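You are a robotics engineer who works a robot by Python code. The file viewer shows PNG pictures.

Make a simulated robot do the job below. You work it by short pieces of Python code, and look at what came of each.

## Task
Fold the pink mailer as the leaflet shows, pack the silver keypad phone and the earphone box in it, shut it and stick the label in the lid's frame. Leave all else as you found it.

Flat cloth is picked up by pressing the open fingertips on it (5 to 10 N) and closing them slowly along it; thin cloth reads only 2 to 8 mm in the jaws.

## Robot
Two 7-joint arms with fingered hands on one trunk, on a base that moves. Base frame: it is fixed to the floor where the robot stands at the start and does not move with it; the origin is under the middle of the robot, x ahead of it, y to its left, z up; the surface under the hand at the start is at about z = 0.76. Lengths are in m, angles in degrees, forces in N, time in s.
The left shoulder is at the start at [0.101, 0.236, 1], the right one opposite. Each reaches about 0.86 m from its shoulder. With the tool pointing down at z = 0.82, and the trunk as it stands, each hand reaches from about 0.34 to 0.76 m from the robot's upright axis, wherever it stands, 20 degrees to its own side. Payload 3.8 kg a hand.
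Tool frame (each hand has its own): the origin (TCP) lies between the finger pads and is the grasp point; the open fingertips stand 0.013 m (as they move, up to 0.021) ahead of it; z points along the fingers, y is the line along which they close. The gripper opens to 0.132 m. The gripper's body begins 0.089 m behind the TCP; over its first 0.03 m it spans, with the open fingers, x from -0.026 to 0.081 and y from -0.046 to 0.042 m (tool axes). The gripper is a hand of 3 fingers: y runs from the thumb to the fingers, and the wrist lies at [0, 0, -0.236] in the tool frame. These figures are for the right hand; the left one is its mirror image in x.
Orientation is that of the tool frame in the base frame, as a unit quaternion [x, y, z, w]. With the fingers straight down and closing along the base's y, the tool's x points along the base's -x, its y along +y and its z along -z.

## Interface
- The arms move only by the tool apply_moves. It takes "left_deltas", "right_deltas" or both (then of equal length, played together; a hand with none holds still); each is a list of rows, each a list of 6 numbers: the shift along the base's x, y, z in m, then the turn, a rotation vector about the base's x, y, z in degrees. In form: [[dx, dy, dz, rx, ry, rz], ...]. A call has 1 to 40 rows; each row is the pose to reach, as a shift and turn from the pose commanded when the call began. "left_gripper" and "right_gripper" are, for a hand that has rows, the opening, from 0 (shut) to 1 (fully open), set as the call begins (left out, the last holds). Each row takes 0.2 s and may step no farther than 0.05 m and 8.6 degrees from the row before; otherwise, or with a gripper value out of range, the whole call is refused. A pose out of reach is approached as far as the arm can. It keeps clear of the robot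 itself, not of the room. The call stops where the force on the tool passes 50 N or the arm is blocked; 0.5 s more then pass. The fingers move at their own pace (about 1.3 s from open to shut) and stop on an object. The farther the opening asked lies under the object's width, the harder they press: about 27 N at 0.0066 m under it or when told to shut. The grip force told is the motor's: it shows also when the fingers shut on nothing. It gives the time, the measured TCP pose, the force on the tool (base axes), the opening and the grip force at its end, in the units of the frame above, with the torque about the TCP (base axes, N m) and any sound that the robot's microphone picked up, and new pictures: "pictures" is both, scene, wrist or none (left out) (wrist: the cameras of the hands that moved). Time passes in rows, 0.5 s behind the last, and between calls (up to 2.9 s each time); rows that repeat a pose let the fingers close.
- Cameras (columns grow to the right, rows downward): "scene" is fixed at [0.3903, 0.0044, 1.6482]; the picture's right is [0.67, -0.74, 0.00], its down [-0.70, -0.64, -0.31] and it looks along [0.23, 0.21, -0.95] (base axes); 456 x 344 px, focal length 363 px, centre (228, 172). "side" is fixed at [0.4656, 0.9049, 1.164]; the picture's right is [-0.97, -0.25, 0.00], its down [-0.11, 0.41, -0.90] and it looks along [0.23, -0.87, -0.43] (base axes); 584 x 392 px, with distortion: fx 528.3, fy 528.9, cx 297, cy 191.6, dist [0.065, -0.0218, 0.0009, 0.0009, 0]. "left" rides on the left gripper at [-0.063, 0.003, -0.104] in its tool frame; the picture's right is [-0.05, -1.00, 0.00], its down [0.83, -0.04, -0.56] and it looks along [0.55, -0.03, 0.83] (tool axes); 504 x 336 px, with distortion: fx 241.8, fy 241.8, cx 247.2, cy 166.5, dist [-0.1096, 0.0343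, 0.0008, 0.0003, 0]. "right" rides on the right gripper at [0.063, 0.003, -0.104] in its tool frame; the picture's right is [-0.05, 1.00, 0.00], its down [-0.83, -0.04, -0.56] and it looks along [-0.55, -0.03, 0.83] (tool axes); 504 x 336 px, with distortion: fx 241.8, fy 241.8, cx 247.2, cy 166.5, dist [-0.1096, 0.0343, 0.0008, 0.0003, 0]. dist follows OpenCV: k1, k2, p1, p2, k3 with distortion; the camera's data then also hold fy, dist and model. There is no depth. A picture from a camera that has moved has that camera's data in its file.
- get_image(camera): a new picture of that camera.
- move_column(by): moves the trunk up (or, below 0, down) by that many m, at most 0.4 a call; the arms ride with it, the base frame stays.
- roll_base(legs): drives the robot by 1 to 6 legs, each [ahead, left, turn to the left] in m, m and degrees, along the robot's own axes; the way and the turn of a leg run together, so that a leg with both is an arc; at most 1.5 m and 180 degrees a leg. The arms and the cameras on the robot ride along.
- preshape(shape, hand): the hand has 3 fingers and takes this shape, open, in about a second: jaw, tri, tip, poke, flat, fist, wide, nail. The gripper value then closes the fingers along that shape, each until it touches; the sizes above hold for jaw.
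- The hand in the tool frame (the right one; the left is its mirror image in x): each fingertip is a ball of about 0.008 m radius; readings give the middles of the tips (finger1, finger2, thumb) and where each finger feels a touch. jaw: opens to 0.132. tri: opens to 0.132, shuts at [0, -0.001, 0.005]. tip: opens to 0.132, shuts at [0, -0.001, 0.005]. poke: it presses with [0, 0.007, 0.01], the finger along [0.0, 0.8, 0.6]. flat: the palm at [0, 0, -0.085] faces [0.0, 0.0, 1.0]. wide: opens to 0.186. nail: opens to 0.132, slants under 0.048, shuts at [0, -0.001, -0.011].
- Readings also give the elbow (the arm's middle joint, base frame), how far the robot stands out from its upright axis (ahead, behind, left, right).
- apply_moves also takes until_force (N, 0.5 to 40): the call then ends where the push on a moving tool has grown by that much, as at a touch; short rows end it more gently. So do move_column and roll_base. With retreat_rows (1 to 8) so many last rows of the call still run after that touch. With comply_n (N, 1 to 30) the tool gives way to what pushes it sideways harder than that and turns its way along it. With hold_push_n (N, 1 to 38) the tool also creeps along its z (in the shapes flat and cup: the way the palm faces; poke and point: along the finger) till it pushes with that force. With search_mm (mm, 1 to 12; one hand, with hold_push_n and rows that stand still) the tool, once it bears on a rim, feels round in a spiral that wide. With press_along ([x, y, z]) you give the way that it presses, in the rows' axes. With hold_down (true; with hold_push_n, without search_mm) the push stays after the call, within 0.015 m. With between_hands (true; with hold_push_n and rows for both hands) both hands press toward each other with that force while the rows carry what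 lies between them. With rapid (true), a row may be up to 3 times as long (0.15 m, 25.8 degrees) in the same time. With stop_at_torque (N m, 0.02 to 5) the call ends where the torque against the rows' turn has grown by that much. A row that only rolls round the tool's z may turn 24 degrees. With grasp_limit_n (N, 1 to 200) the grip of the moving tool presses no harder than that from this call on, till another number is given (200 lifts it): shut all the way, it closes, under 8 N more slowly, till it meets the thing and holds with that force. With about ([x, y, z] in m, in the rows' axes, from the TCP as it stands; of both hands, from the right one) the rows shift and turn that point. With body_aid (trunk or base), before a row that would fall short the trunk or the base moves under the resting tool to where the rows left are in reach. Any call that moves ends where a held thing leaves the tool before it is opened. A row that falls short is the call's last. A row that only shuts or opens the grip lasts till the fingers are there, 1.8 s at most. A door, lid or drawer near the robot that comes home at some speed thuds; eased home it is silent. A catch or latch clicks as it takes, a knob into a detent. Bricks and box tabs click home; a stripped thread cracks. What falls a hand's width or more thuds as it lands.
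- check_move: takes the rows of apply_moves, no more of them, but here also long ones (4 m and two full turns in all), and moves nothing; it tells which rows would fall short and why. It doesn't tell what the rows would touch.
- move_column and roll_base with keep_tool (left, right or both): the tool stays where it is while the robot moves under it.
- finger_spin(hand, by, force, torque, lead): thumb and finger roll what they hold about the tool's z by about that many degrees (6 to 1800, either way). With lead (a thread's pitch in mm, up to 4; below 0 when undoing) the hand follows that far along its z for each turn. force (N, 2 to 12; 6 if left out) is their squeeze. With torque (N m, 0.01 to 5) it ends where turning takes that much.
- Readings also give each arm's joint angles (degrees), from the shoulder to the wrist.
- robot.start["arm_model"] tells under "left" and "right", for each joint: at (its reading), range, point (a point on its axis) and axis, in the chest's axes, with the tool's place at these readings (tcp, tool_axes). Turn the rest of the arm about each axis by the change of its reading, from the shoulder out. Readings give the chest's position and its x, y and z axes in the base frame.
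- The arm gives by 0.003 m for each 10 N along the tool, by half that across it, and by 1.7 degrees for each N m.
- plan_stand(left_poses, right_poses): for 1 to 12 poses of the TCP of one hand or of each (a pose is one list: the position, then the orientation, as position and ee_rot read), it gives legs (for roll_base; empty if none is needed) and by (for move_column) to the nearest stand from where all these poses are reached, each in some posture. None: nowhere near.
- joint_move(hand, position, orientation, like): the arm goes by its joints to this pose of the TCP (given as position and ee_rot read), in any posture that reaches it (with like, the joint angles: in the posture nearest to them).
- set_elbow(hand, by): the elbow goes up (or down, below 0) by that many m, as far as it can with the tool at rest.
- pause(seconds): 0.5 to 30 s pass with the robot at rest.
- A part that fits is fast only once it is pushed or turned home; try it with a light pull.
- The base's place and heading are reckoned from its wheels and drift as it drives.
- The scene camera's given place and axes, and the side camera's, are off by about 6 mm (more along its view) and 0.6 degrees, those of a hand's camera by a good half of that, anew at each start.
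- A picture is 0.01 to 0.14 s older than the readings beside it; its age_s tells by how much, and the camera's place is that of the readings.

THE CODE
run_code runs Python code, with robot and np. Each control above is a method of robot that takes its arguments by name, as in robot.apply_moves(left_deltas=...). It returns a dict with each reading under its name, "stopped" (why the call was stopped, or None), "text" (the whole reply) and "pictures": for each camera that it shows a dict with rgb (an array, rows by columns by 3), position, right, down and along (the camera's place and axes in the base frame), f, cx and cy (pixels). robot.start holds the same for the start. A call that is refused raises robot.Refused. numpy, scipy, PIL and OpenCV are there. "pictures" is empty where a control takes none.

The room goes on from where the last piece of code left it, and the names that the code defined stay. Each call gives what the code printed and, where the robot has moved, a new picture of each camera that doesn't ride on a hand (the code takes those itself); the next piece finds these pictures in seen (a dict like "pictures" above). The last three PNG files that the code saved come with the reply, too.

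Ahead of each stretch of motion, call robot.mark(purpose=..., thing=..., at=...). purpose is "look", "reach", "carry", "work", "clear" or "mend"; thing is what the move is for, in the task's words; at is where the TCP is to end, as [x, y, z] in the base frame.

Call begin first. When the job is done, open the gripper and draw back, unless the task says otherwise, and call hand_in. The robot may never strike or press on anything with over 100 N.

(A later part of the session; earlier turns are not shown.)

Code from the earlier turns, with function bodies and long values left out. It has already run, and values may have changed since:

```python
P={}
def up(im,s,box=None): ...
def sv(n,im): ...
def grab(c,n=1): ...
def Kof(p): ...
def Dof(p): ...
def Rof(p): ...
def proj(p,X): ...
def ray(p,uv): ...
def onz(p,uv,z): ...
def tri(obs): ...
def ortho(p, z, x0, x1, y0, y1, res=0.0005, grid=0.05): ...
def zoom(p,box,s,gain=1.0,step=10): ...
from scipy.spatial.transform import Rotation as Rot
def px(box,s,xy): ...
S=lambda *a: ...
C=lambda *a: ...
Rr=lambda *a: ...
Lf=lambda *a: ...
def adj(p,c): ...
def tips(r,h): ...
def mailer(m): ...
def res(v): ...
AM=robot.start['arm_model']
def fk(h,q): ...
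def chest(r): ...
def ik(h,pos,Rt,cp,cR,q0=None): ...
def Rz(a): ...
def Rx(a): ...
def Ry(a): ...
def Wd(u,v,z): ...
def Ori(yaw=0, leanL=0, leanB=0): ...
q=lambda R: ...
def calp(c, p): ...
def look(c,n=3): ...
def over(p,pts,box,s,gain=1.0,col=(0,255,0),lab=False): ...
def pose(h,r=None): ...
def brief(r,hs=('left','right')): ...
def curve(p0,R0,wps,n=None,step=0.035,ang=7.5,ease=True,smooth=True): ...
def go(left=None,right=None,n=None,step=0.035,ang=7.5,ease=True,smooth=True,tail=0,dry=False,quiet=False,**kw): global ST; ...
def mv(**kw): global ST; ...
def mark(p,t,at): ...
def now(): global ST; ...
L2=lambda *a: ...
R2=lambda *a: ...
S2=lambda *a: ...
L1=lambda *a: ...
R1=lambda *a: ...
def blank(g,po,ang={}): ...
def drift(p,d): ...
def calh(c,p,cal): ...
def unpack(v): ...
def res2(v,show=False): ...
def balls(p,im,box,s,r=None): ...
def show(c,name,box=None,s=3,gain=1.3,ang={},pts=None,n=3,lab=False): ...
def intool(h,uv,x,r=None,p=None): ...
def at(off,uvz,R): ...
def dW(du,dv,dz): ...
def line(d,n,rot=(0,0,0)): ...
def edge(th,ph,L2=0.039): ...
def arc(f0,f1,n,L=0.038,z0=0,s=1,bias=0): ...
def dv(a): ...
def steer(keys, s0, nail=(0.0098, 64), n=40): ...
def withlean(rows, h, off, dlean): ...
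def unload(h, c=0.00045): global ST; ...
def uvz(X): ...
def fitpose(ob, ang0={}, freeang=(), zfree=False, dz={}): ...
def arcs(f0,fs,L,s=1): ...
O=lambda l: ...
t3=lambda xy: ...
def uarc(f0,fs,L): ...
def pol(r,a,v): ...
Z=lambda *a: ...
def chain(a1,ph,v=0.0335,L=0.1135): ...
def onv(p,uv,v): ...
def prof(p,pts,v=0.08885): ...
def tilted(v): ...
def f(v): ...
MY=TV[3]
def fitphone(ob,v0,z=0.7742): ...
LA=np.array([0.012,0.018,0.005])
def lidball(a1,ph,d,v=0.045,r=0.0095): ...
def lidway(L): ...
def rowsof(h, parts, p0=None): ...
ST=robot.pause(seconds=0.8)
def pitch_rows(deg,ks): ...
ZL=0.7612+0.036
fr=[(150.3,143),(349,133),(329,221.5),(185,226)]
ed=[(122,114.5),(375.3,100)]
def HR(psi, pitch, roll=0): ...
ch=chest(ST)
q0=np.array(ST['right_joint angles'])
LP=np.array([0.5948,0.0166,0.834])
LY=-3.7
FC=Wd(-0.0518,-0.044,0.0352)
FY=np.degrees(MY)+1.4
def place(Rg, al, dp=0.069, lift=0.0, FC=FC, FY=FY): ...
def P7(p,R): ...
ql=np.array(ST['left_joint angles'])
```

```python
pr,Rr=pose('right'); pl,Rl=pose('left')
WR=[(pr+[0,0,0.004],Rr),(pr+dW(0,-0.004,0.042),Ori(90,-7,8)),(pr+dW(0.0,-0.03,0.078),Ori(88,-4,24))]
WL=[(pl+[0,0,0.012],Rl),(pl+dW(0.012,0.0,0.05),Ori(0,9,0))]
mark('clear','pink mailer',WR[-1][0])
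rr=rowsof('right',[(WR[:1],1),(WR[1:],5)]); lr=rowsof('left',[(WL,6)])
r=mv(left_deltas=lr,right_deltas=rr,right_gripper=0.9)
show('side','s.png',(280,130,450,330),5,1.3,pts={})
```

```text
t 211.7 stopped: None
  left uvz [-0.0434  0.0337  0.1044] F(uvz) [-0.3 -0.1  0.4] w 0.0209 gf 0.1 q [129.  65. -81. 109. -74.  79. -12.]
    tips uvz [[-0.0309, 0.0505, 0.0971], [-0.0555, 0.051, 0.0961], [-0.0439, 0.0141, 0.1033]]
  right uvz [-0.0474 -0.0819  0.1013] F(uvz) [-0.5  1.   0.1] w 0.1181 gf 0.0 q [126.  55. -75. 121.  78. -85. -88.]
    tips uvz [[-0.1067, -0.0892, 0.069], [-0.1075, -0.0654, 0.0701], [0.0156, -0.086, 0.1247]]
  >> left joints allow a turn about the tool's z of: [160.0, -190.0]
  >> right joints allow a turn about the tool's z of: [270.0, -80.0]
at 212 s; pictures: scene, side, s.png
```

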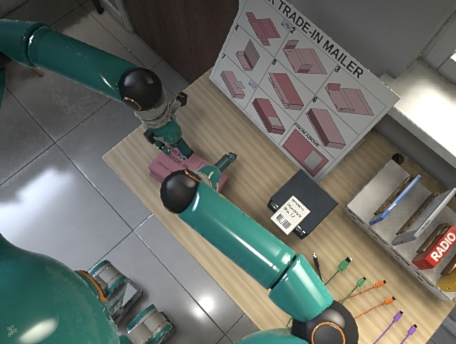

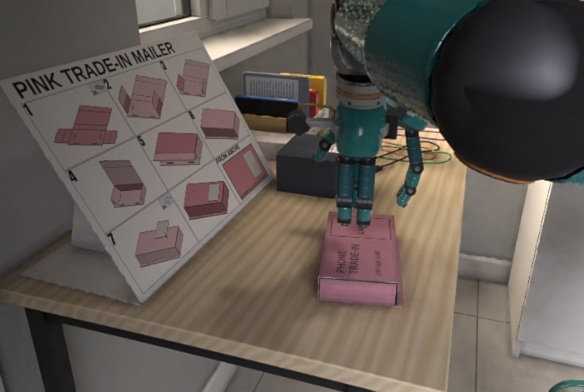

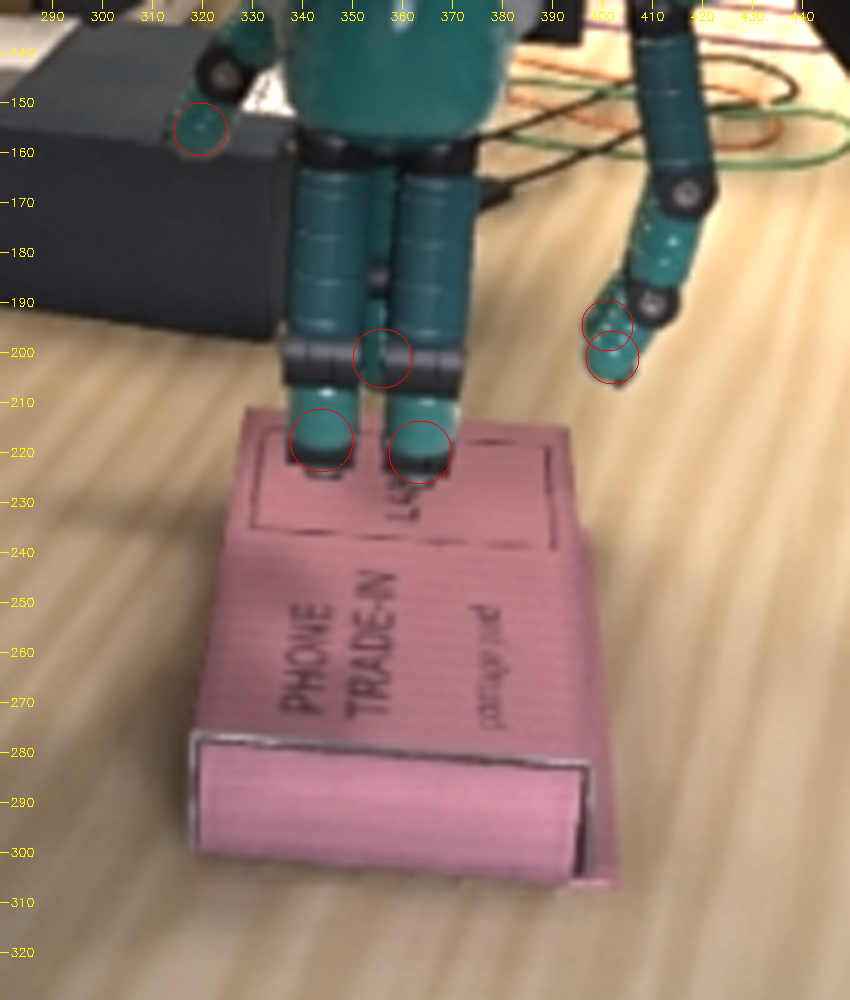

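```python
mark('reach','label',pose('right')[0]+[-0.10,-0.05,0])
ST=robot.roll_base(legs=[[-0.10,-0.05,0]]); brief(ST)
print([l for l in ST['text'].split('\n') if l.startswith(('robot x','chest'))])
LPTS={'NL':np.array([0.587,0.0438,0.834]),'NR':np.array([0.5845,-0.0094,0.834]),'FR':np.array([0.6616,-0.0142,0.834]),'FL':np.array([0.664,0.0385,0.834])}
FPTS={k:FC+Rz(FY)@np.array([a*0.042,b*0.0305,0]) for k,(a,b) in dict(fFL=(1,1),fFR=(1,-1),fNL=(-1,1),fNR=(-1,-1)).items()}
show('side','s.png',(290,100,520,320),5,1.2,pts={**LPTS,**FPTS})
show('scene','c.png',(110,130,330,290),6,1.1,pts={**LPTS,**FPTS})
show('right','r.png',None,2,1.1,pts={**LPTS,**FPTS})
```

```text
t 213.3 stopped: None
  left uvz [-0.1481 -0.006   0.1049] F(uvz) [-0.1  0.2 -0.4] w 0.0209 gf 0.0 q [129.  65. -81. 109. -74.  79. -12.]
    tips uvz [[-0.1357, 0.0109, 0.0976], [-0.1603, 0.0113, 0.0965], [-0.1486, -0.0256, 0.1039]]
  right uvz [-0.1535 -0.1219  0.1006] F(uvz) [-0.1  0.3 -0.5] w 0.1181 gf 0.2 q [126.  55. -75. 121.  78. -85. -88.]
    tips uvz [[-0.2128, -0.1292, 0.0683], [-0.2136, -0.1053, 0.0694], [-0.0905, -0.1259, 0.124]]
['robot x, y, heading: [-0.0402, 0.1722, -0.1]', 'chest position: [0.0149, 0.1718, 1.0091]', 'chest axes: [[0.8482, -0.0012, -0.5296], [0.0016, 1.0, 0.0002], [0.5296, -0.001, 0.8482]]']
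at 213 s; pictures: scene, side, s.png, c.png, r.png
```

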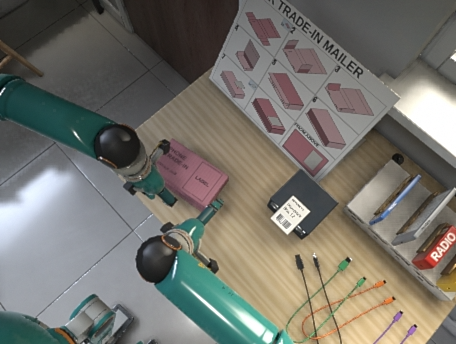

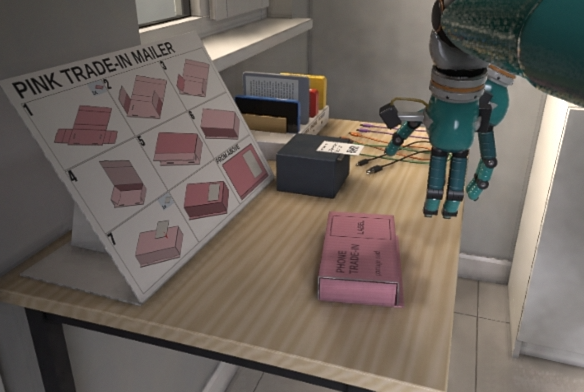

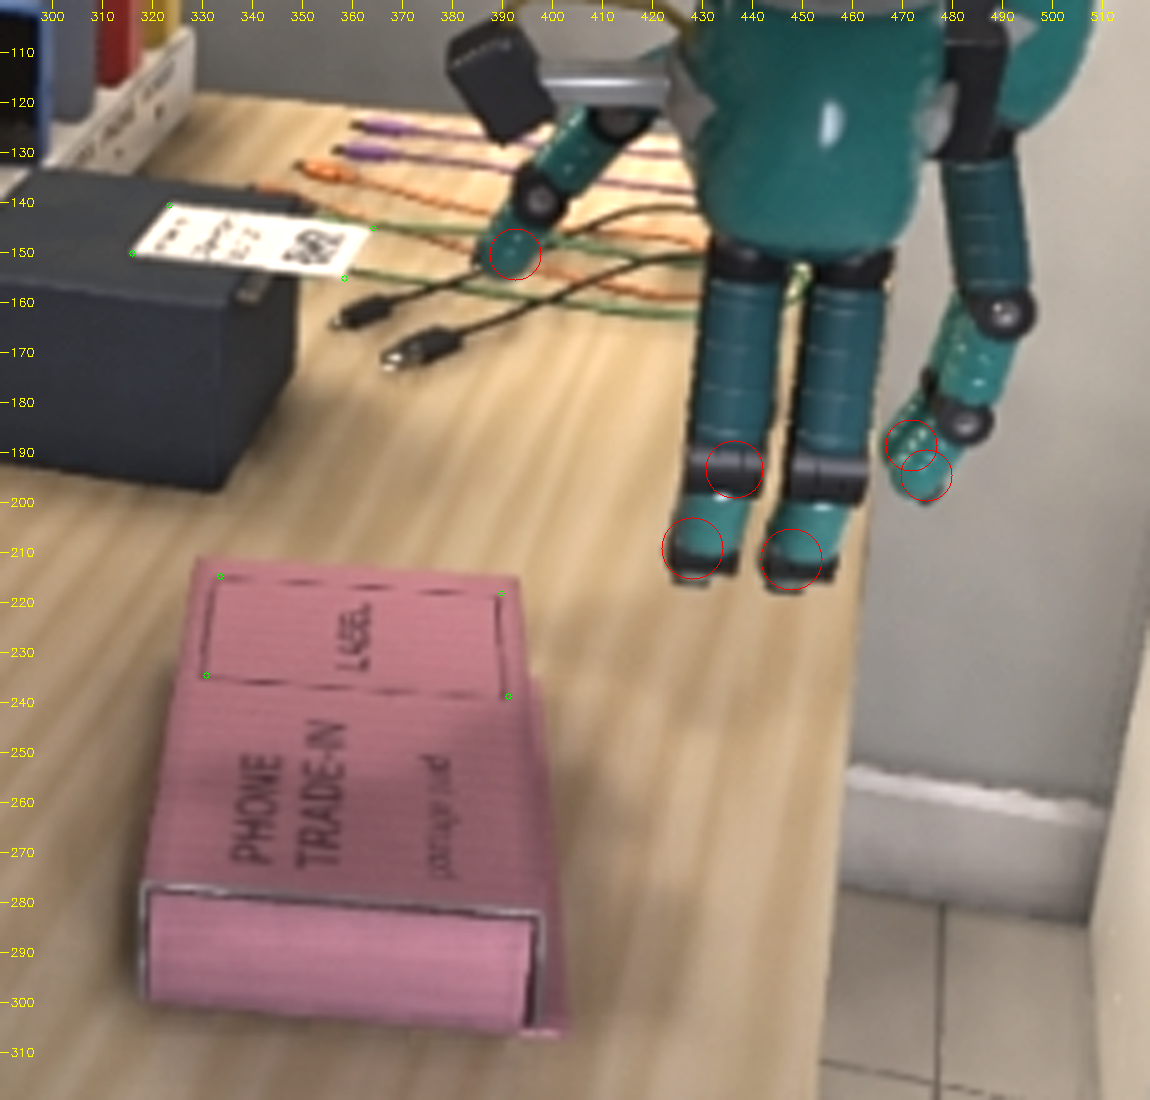

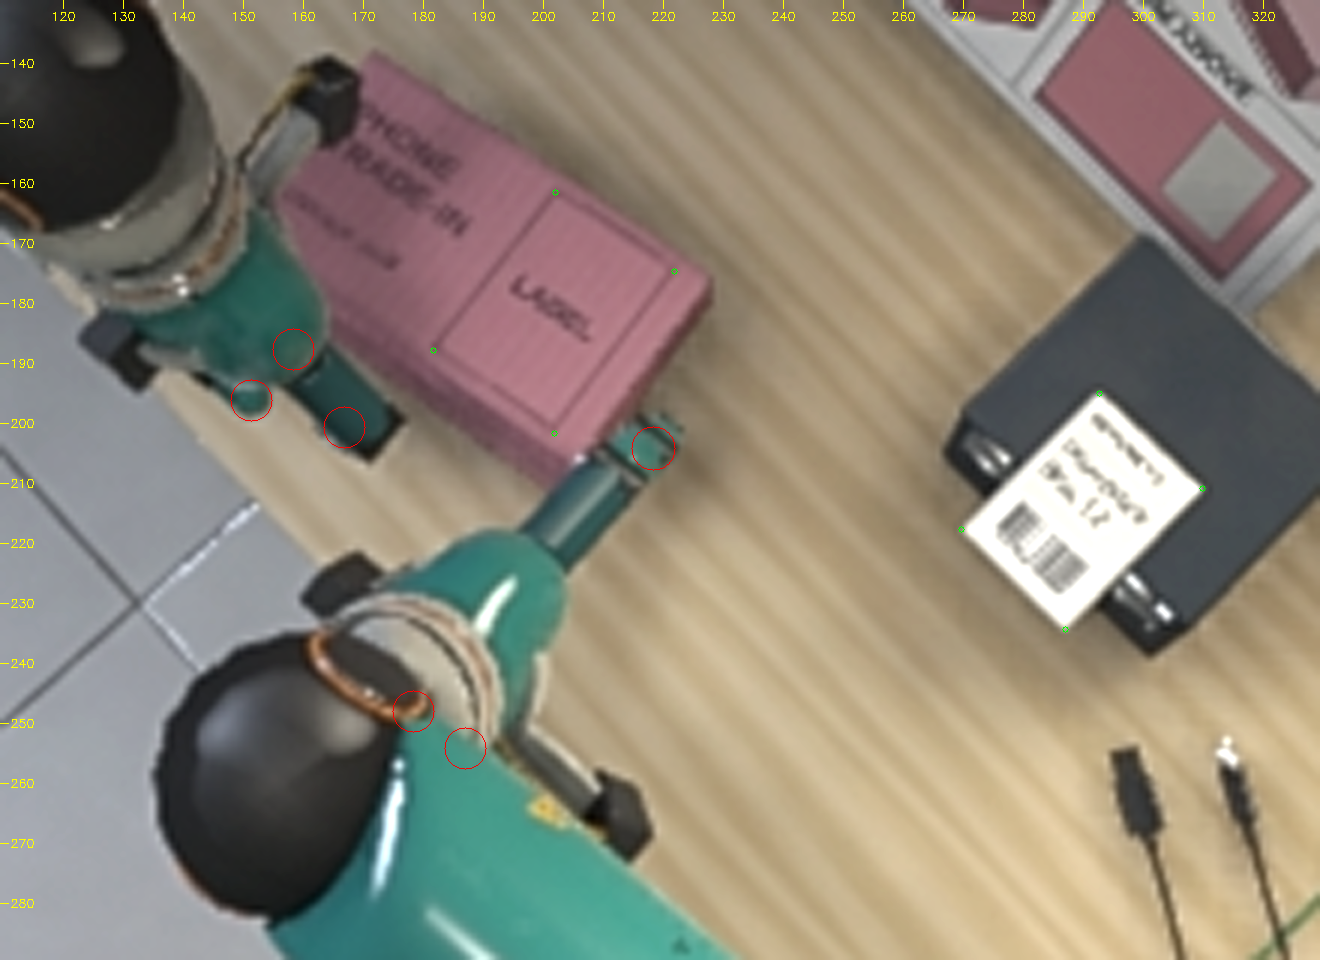

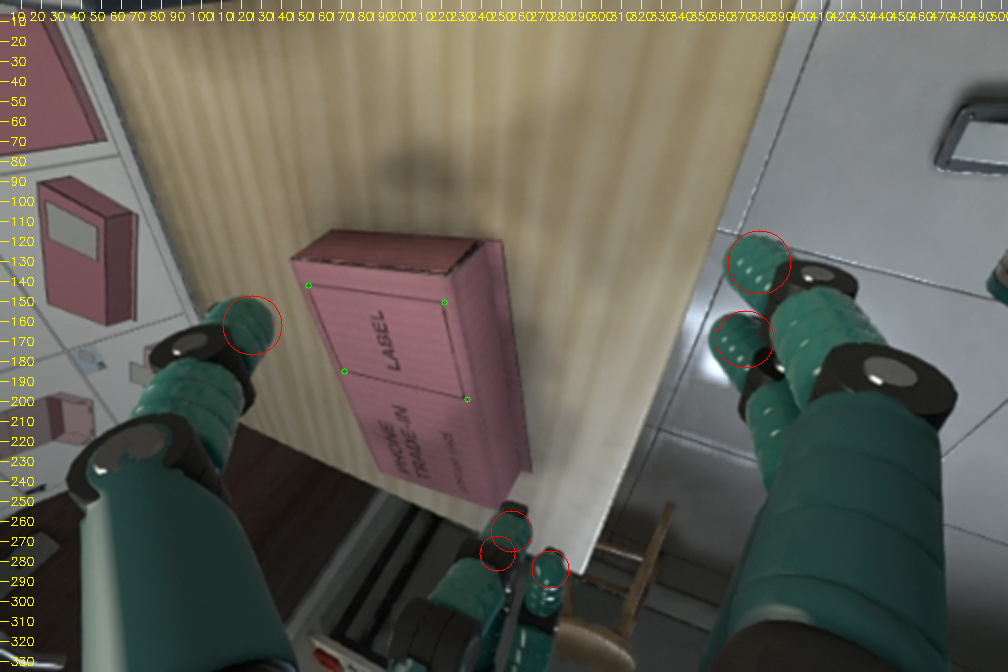

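```python
Rg=HR(5,0); RL=Rz(LY)@Rg; PL=LP+[0,0,0.0008]-RL@np.array([0,0,0.005])
p0,R0_=pose('right')
from scipy.spatial.transform import Slerp
sl=Slerp([0,1],Rot.from_matrix([R0_,RL]))
WR=[(np.array([0.49,0.085,0.856]),sl(0.45).as_matrix()),(np.array([0.535,0.028,0.838]),sl(0.93).as_matrix()),(PL-RL[:,2]*0.027,RL)]
c=go(right=WR,dry=True)
```

```text
12 every row is in reach
right fingertips at the last pose, as now bent (base frame): [[0.569, 0.004, 0.769], [0.568, 0.028, 0.768], [0.568, 0.016, 0.904]]
at 213 s; pictures: scene, side
```

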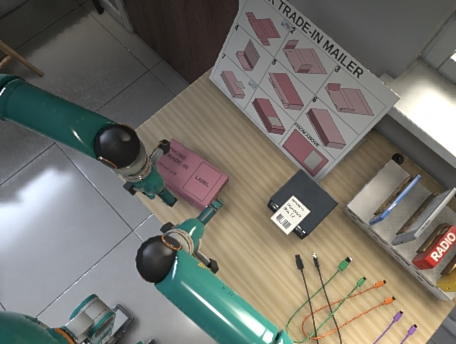

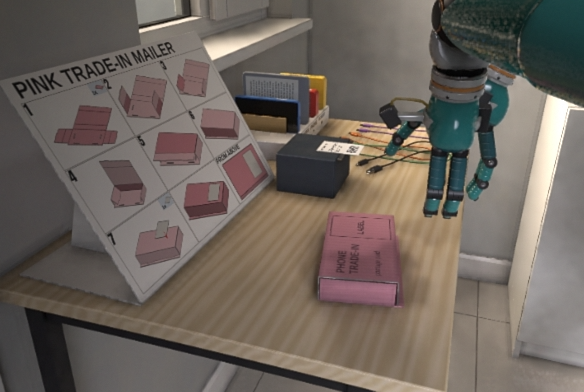

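```python
mark('reach','label',PL)
r=go(right=WR,right_gripper=0.18)
print(pose('right')[0],tips(ST,'right'))
show('side','s.png',(300,100,460,200),7,1.1,pts=LPTS)
show('right','r.png',None,2,1.1,pts=LPTS)
show('scene','c.png',(230,170,330,270),9,1.0,pts=LPTS)
```

```text
t 216.2 stopped: None
  left uvz [-0.149  -0.0068  0.1047] F(uvz) [-0.4  0.7  1.1] w 0.0209 gf 0.1 q [129.  65. -82. 109. -74.  79. -12.]
    tips uvz [[-0.1366, 0.01, 0.0974], [-0.1612, 0.0105, 0.0963], [-0.1495, -0.0264, 0.1037]]
  right uvz [-0.0644 -0.2571  0.0743] F(uvz) [ 1.3  0.5 -0.2] w 0.0223 gf 0.1 q [ 105.   63. -104.  128.  -24.  -93.  -63.]
    tips uvz [[-0.0602, -0.2691, 0.0547], [-0.0583, -0.2443, 0.0556], [-0.0606, -0.2578, 0.0949]]
  >> right joints allow a turn about the tool's z of: [360.0, -140.0]
[0.5626 0.0148 0.8355] [[0.568  0.0033 0.8159]
 [0.5673 0.0282 0.8168]
 [0.5665 0.0145 0.8561]]
at 216 s; pictures: scene, side, s.png, r.png, c.png
```

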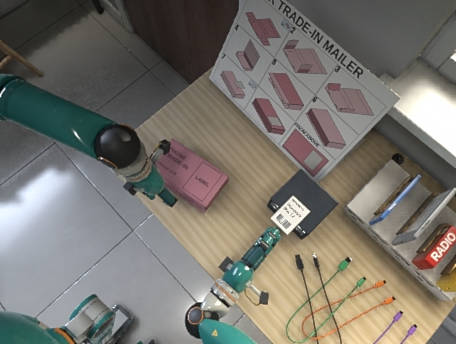

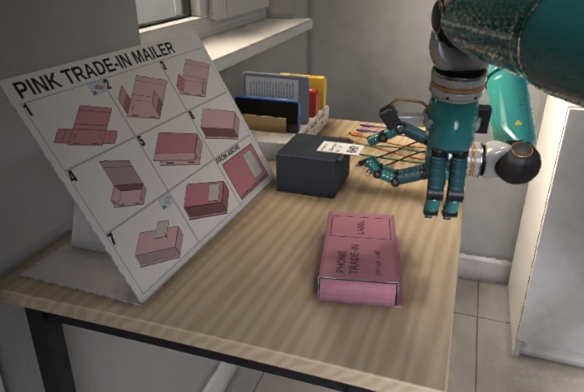

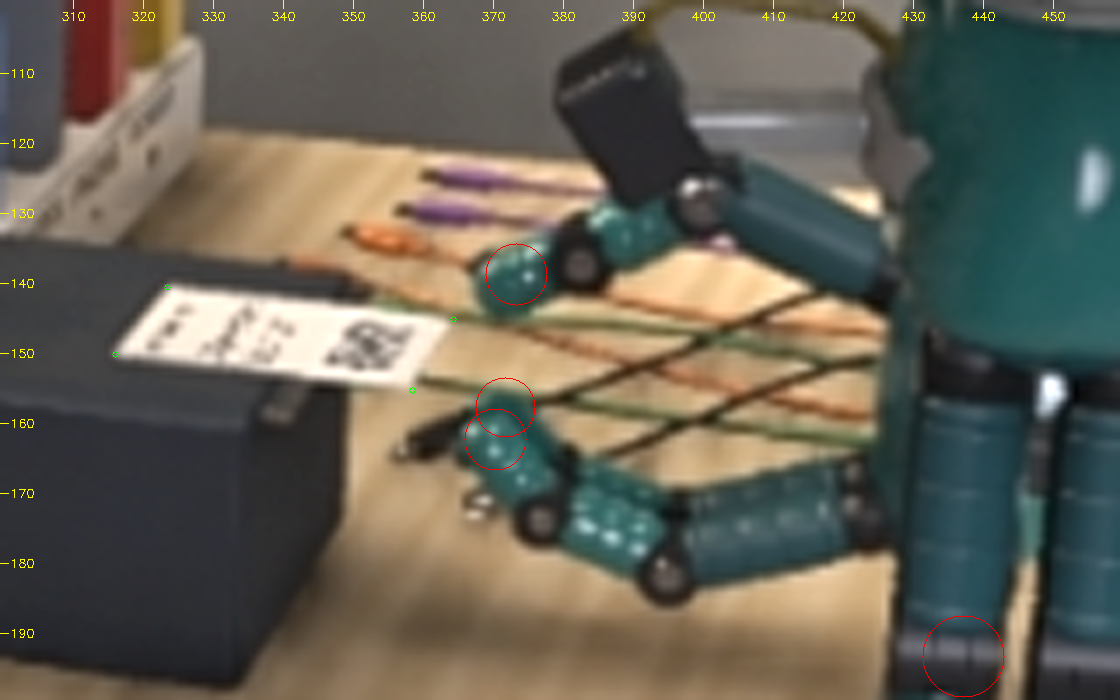

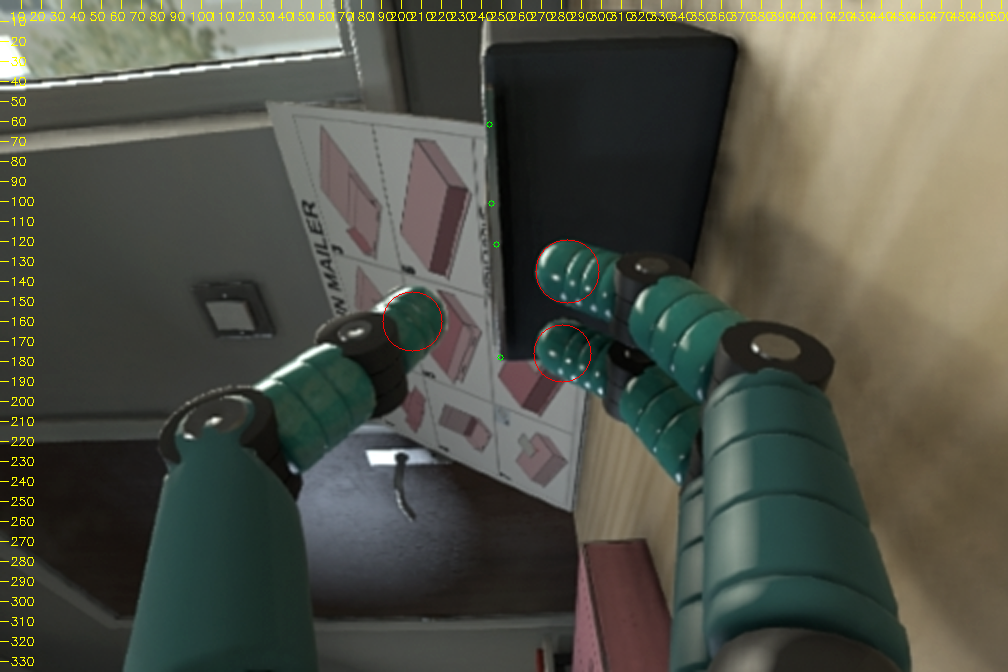

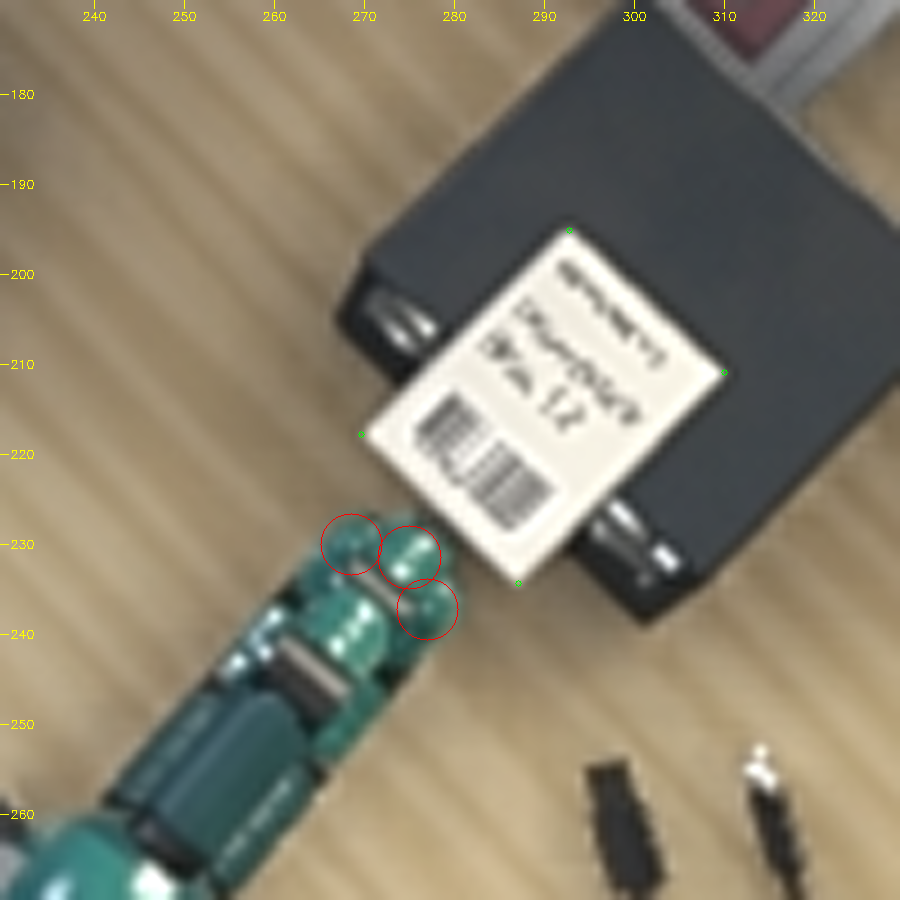

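```python
r=go(right=[(PL+[0.0005,0.0005,-0.0008],RL)],n=3,quiet=True); print(pose('right')[0],r['right_wrist_force'])
r=mv(right_deltas=[[0.]*6]*2,right_gripper=0.0,grasp_limit_n=12)
print(pose('right')[0],tips(ST,'right'))
show('side','s.png',(300,100,460,200),7,1.1,pts=LPTS)
show('right','r.png',(170,20,340,220),5,1.3,pts=LPTS)
show('scene','c.png',(230,170,330,270),9,1.0,pts=LPTS)
```

```text
[0.5908 0.0176 0.8345] [0.4, 0.1, 0.5]
t 218.8 stopped: None
  left uvz [-0.1491 -0.0066  0.1052] F(uvz) [ 1.  -0.4 -0.4] w 0.0209 gf 0.1 q [129.  65. -82. 109. -74.  79. -12.]
    tips uvz [[-0.1367, 0.0102, 0.0979], [-0.1613, 0.0107, 0.0968], [-0.1496, -0.0262, 0.1042]]
  right uvz [-0.0355 -0.2558  0.0743] F(uvz) [1.8 0.3 3.1] w 0.0003 gf 12.1 q [ 105.   62. -102.  122.  -23.  -89.  -62.]
    tips uvz [[-0.0309, -0.2676, 0.0683], [-0.0306, -0.2447, 0.0674], [-0.0322, -0.2559, 0.0805]]
  >> left_mean force: [-0.08, -0.13, 0.19]
  >> right_mean force: [0.04, 0.13, 0.85]
  >> right_touch: [[0.0117, 0.0017, 0.0053], [-0.0126, -0.0003, 0.0051], [-0.0002, 0.0001, 0.0033]]
  >> right joints allow a turn about the tool's z of: [360.0, -140.0]
[0.5912 0.0191 0.8355] [[0.597  0.0078 0.8295]
 [0.595  0.0306 0.8286]
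 [0.5945 0.0193 0.8417]]
at 219 s; pictures: scene, side, s.png, r.png, c.png
```

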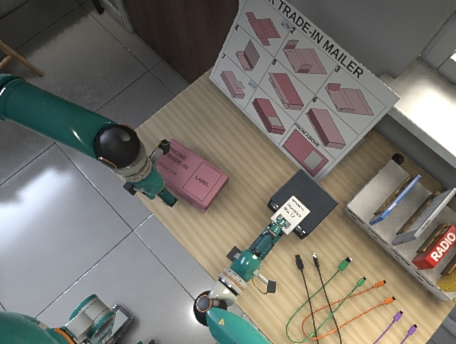

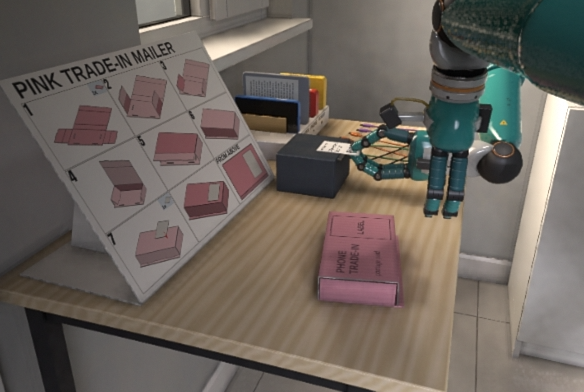

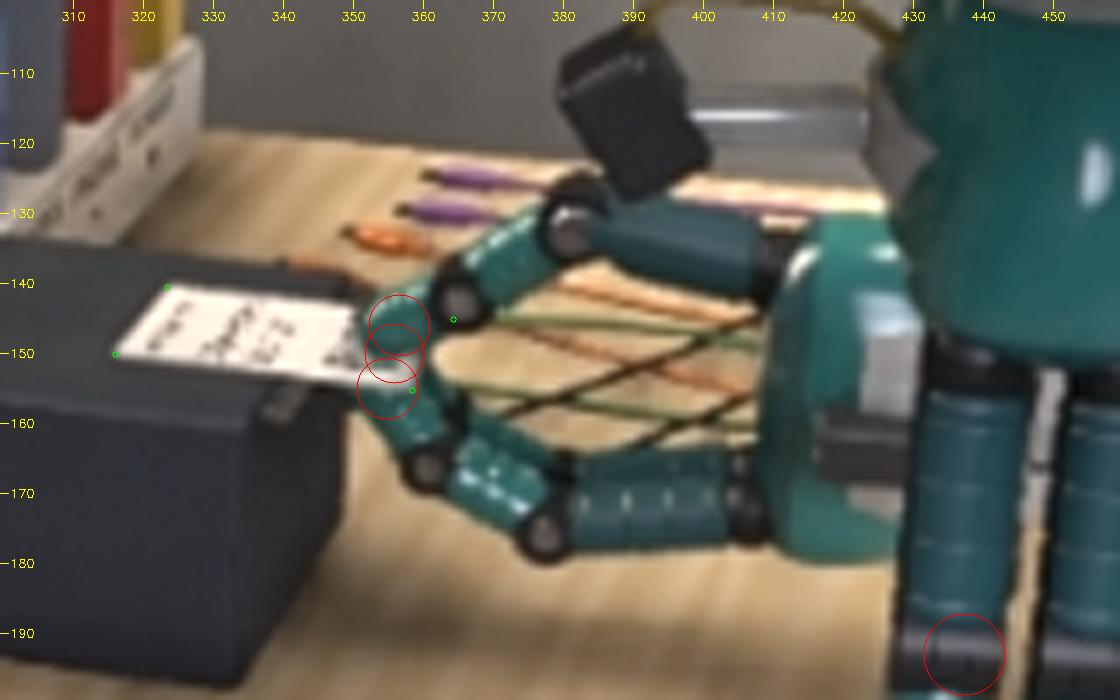

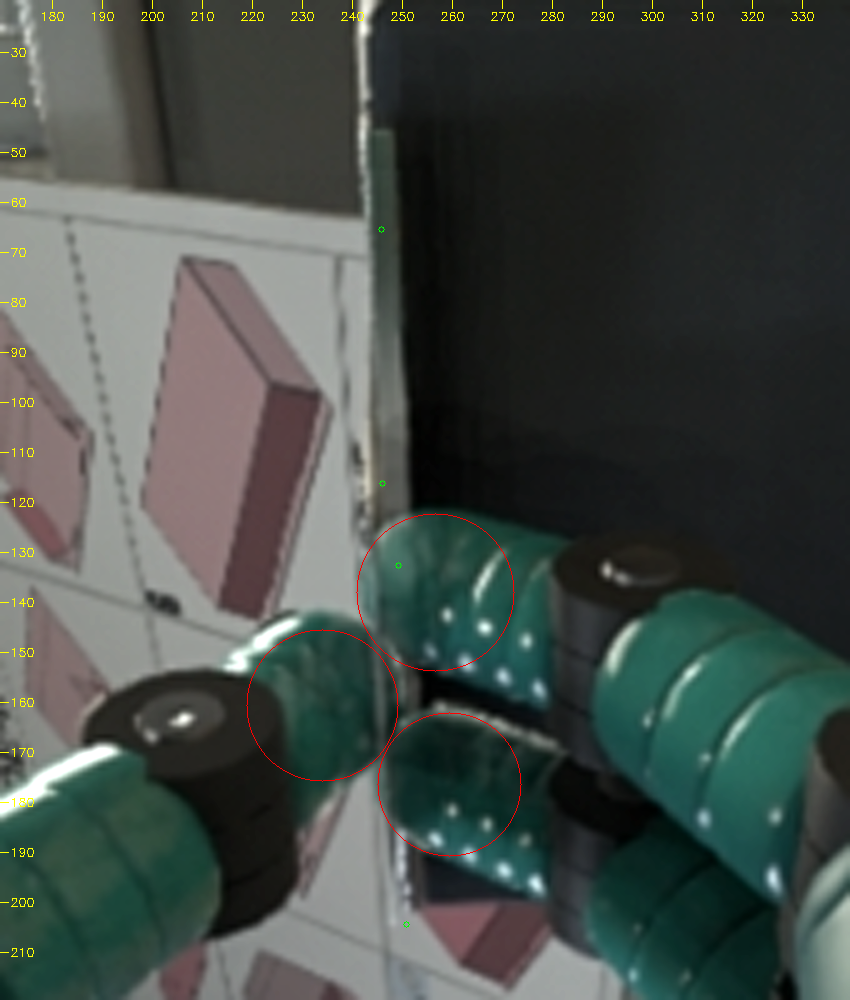

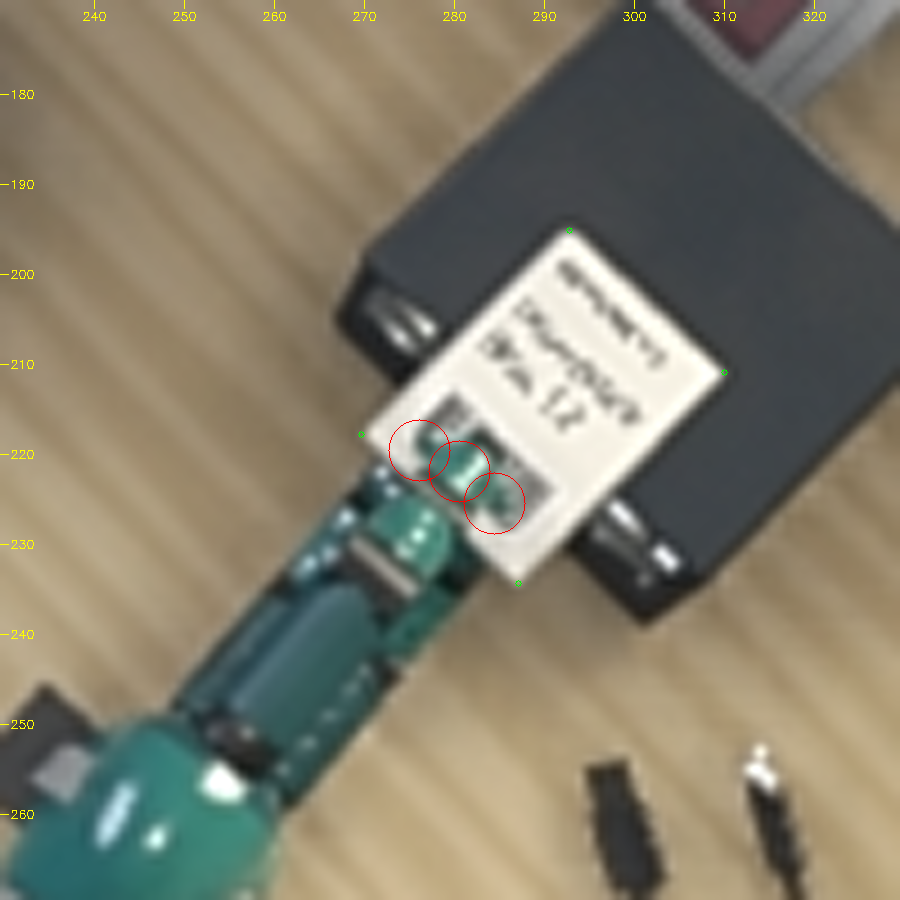

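```python
p0,R0_=pose('right')
LT={k:R0_.T@(x+[0,0,0.0005]-p0) for k,x in LPTS.items()}
def labpts(): 
    p,R=pose('right'); return {k:p+R@x for k,x in LT.items()}
mark('carry','label',place(Rg,30)[0])
r=go(right=[(p0+[-0.002,0,0.008],R0_),(p0+[-0.02,0.006,0.026],R0_)],n=5)
show('side','s.png',(300,100,460,200),7,1.1,pts=labpts())
show('right','r.png',(170,20,340,220),5,1.3,pts=labpts())
show('scene','c.png',(230,170,330,270),9,1.0,pts=labpts())
```

```text
t 220.3 stopped: None
  left uvz [-0.149  -0.0066  0.1052] F(uvz) [-0.5 -0.4  1.1] w 0.0209 gf 0.0 q [130.  65. -81. 109. -73.  79. -12.]
    tips uvz [[-0.1366, 0.0102, 0.0979], [-0.1612, 0.0107, 0.0968], [-0.1495, -0.0262, 0.1042]]
  right uvz [-0.0543 -0.2481  0.0981] F(uvz) [ 0.6 -0.6  0.7] w 0.0003 gf 11.8 q [ 109.   64. -102.  129.  -20.  -93.  -65.]
    tips uvz [[-0.0502, -0.2598, 0.0908], [-0.0483, -0.2362, 0.0905], [-0.051, -0.2482, 0.1043]]
  >> right_touch: [[0.0115, 0.0004, 0.0046], [-0.0122, 0.0001, 0.0053], [0.0002, -0.0002, 0.0042]]
  >> right joints allow a turn about the tool's z of: [360.0, -140.0]
at 220 s; pictures: scene, side, s.png, r.png, c.png
```

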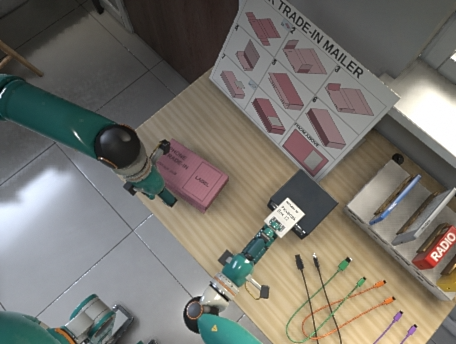

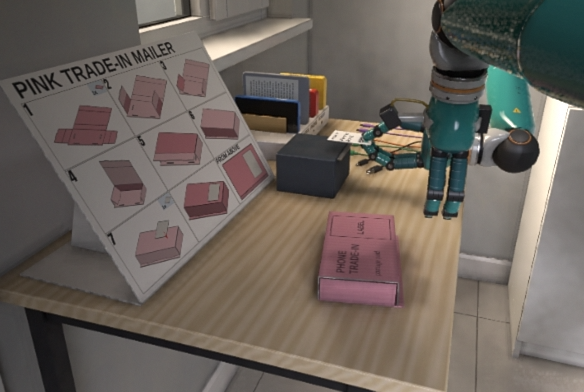

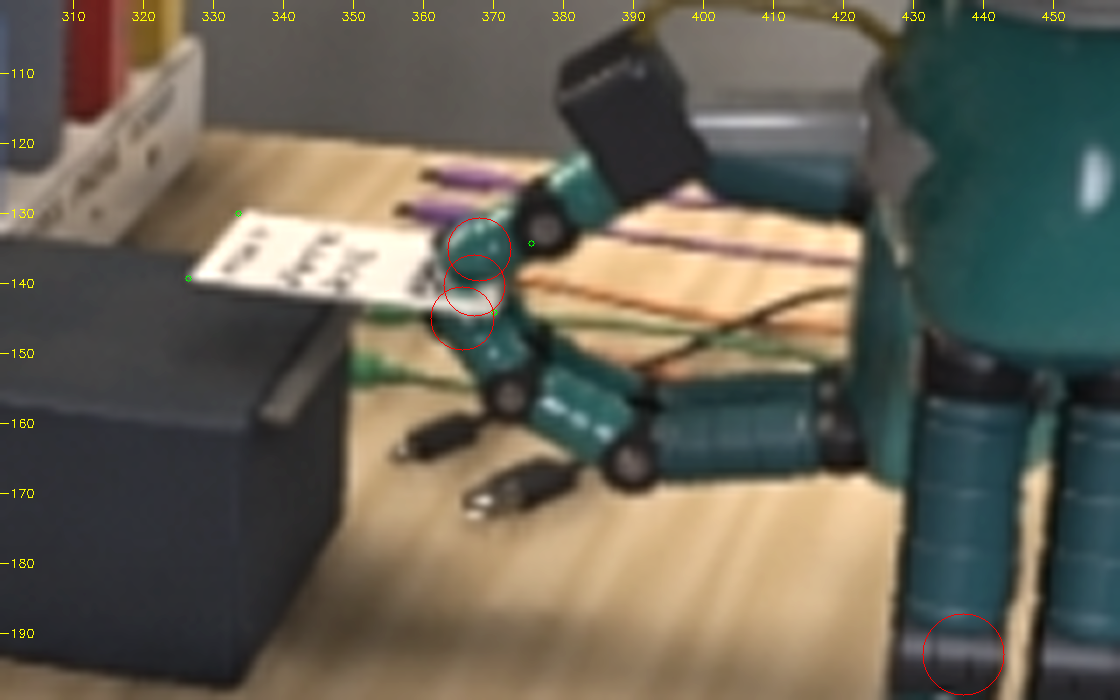

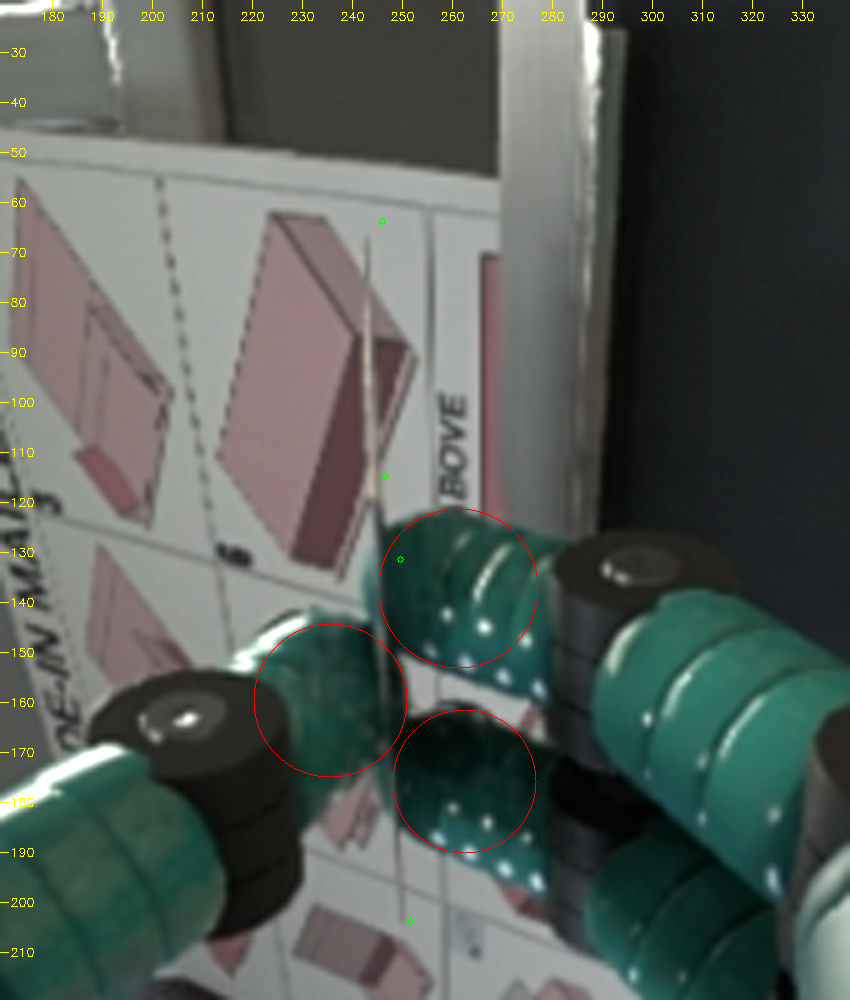

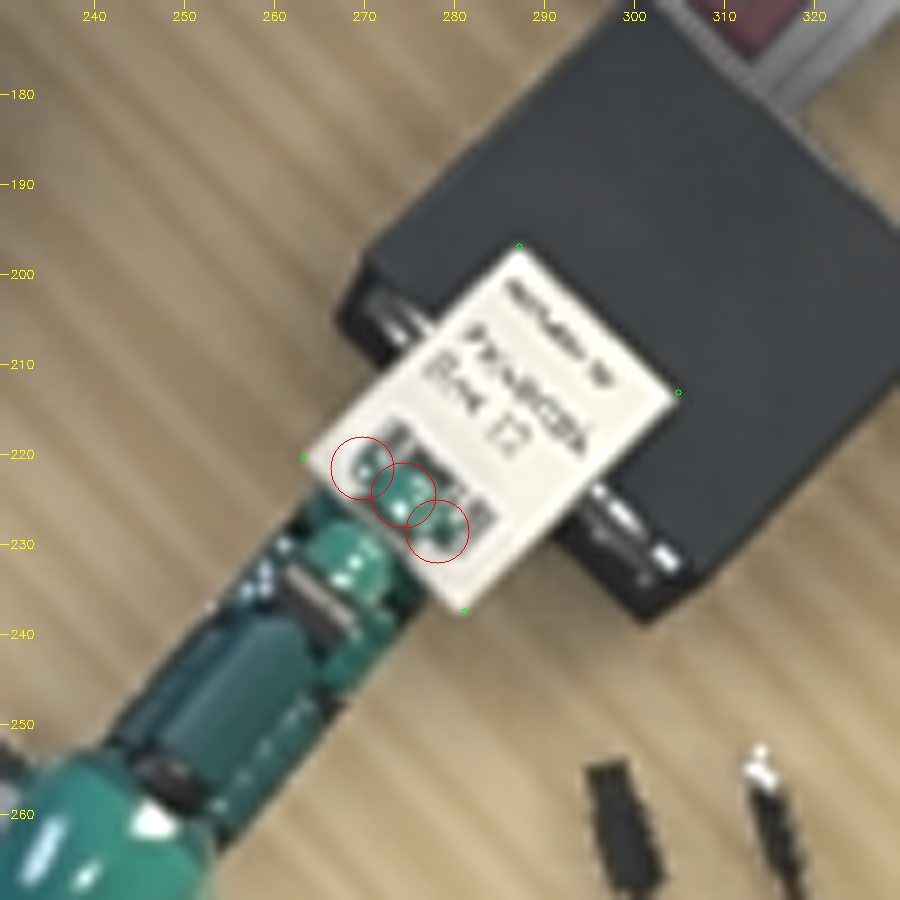

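```python
def labframe():
    far=(LT['FL']+LT['FR'])/2; near=(LT['NL']+LT['NR'])/2; x=far-near; L=np.linalg.norm(x); x/=L
    y=(LT['FL']+LT['NL']-LT['FR']-LT['NR']); y-=x*(x@y); y/=np.linalg.norm(y); return far,np.c_[x,y,np.cross(x,y)],L
def place2(al,lift,du=0.0,dvv=0.0,dy=0.0):
    far,Rt,L=labframe(); Rl=Rz(FY+dy)@Ry(al); R=Rl@Rt.T
    return FC+Rz(FY)@np.array([L/2+du,dvv,lift])-R@far,R
print(labframe())
pp,RR=place2(28,0.010)
p0,R0_=pose('right'); sl=Slerp([0,1],Rot.from_matrix([R0_,RR]))
WR=[(np.array([0.535,0.085,0.866]),sl(0.3).as_matrix()),(pp+[0,-0.035,0.02],sl(0.85).as_matrix()),(pp,RR)]
WL=[at(LA,(-0.06,0.01,0.10),Ori(0,9,0)),at(LA,(0.014,-0.036,0.078),Ori(0,9,2))]
rr=rowsof('right',[(WR,12)]); lr=rowsof('left',[(WL,8),(None,4)])
print(robot.check_move(left_deltas=lr,right_deltas=rr)['text'])
```

```text
(array([0.0085, 0.0013, 0.0714]), array([[ 0.0873, -0.9962,  0.002 ],
       [ 0.0041, -0.0017, -1.    ],
       [ 0.9962,  0.0873,  0.004 ]]), np.float64(0.07721531583824545))
every row is in reach
left fingertips at the last pose, as now bent (base frame): [[0.641, 0.246, 0.84], [0.617, 0.243, 0.839], [0.633, 0.208, 0.846]]
right fingertips at the last pose, as now bent (base frame): [[0.532, 0.215, 0.833], [0.527, 0.239, 0.834], [0.534, 0.228, 0.845]]
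at 220 s; pictures: scene, side
```

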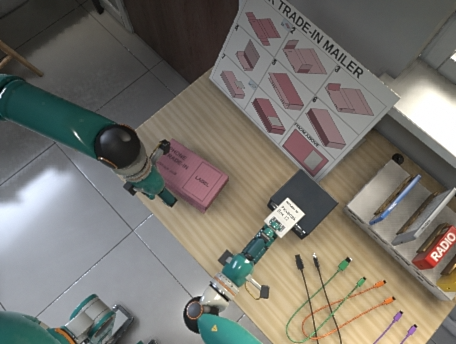

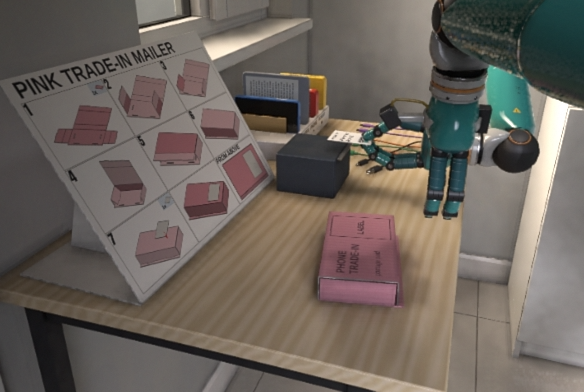

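```python
r=mv(left_deltas=lr,right_deltas=rr)
show('side','s.png',(300,150,440,270),8,1.2,pts={**labpts(),**FPTS})
show('left','l.png',(120,60,400,300),4,1.2,pts={**labpts(),**FPTS})
show('scene','c.png',(165,140,245,220),12,1.0,pts={**labpts(),**FPTS})
```

```text
t 223.2 stopped: None
  left uvz [ 0.0249 -0.0529  0.0848] F(uvz) [-0.  -0.3  0.9] w 0.0209 gf 0.0 q [127.  40. -83.  55. -75.  83. -42.]
    tips uvz [[0.0374, -0.036, 0.0779], [0.0128, -0.0357, 0.0761], [0.0245, -0.0725, 0.0837]]
  right uvz [-0.0774 -0.0431  0.0818] F(uvz) [-0.7  0.3  0.2] w 0.0003 gf 11.9 q [116.  39. -86. 120.  21. -89. -77.]
    tips uvz [[-0.0752, -0.0539, 0.0725], [-0.0777, -0.0303, 0.0733], [-0.0716, -0.0426, 0.0858]]
  >> right_touch: [[0.0111, 0.0011, 0.0054], [-0.0121, 0.001, 0.0051], [-0.0001, 0.0002, 0.0043]]
  >> left joints allow a turn about the tool's z of: [130.0, -220.0]
  >> right joints allow a turn about the tool's z of: [260.0, -150.0]
at 223 s; pictures: scene, side, s.png, l.png, c.png
```

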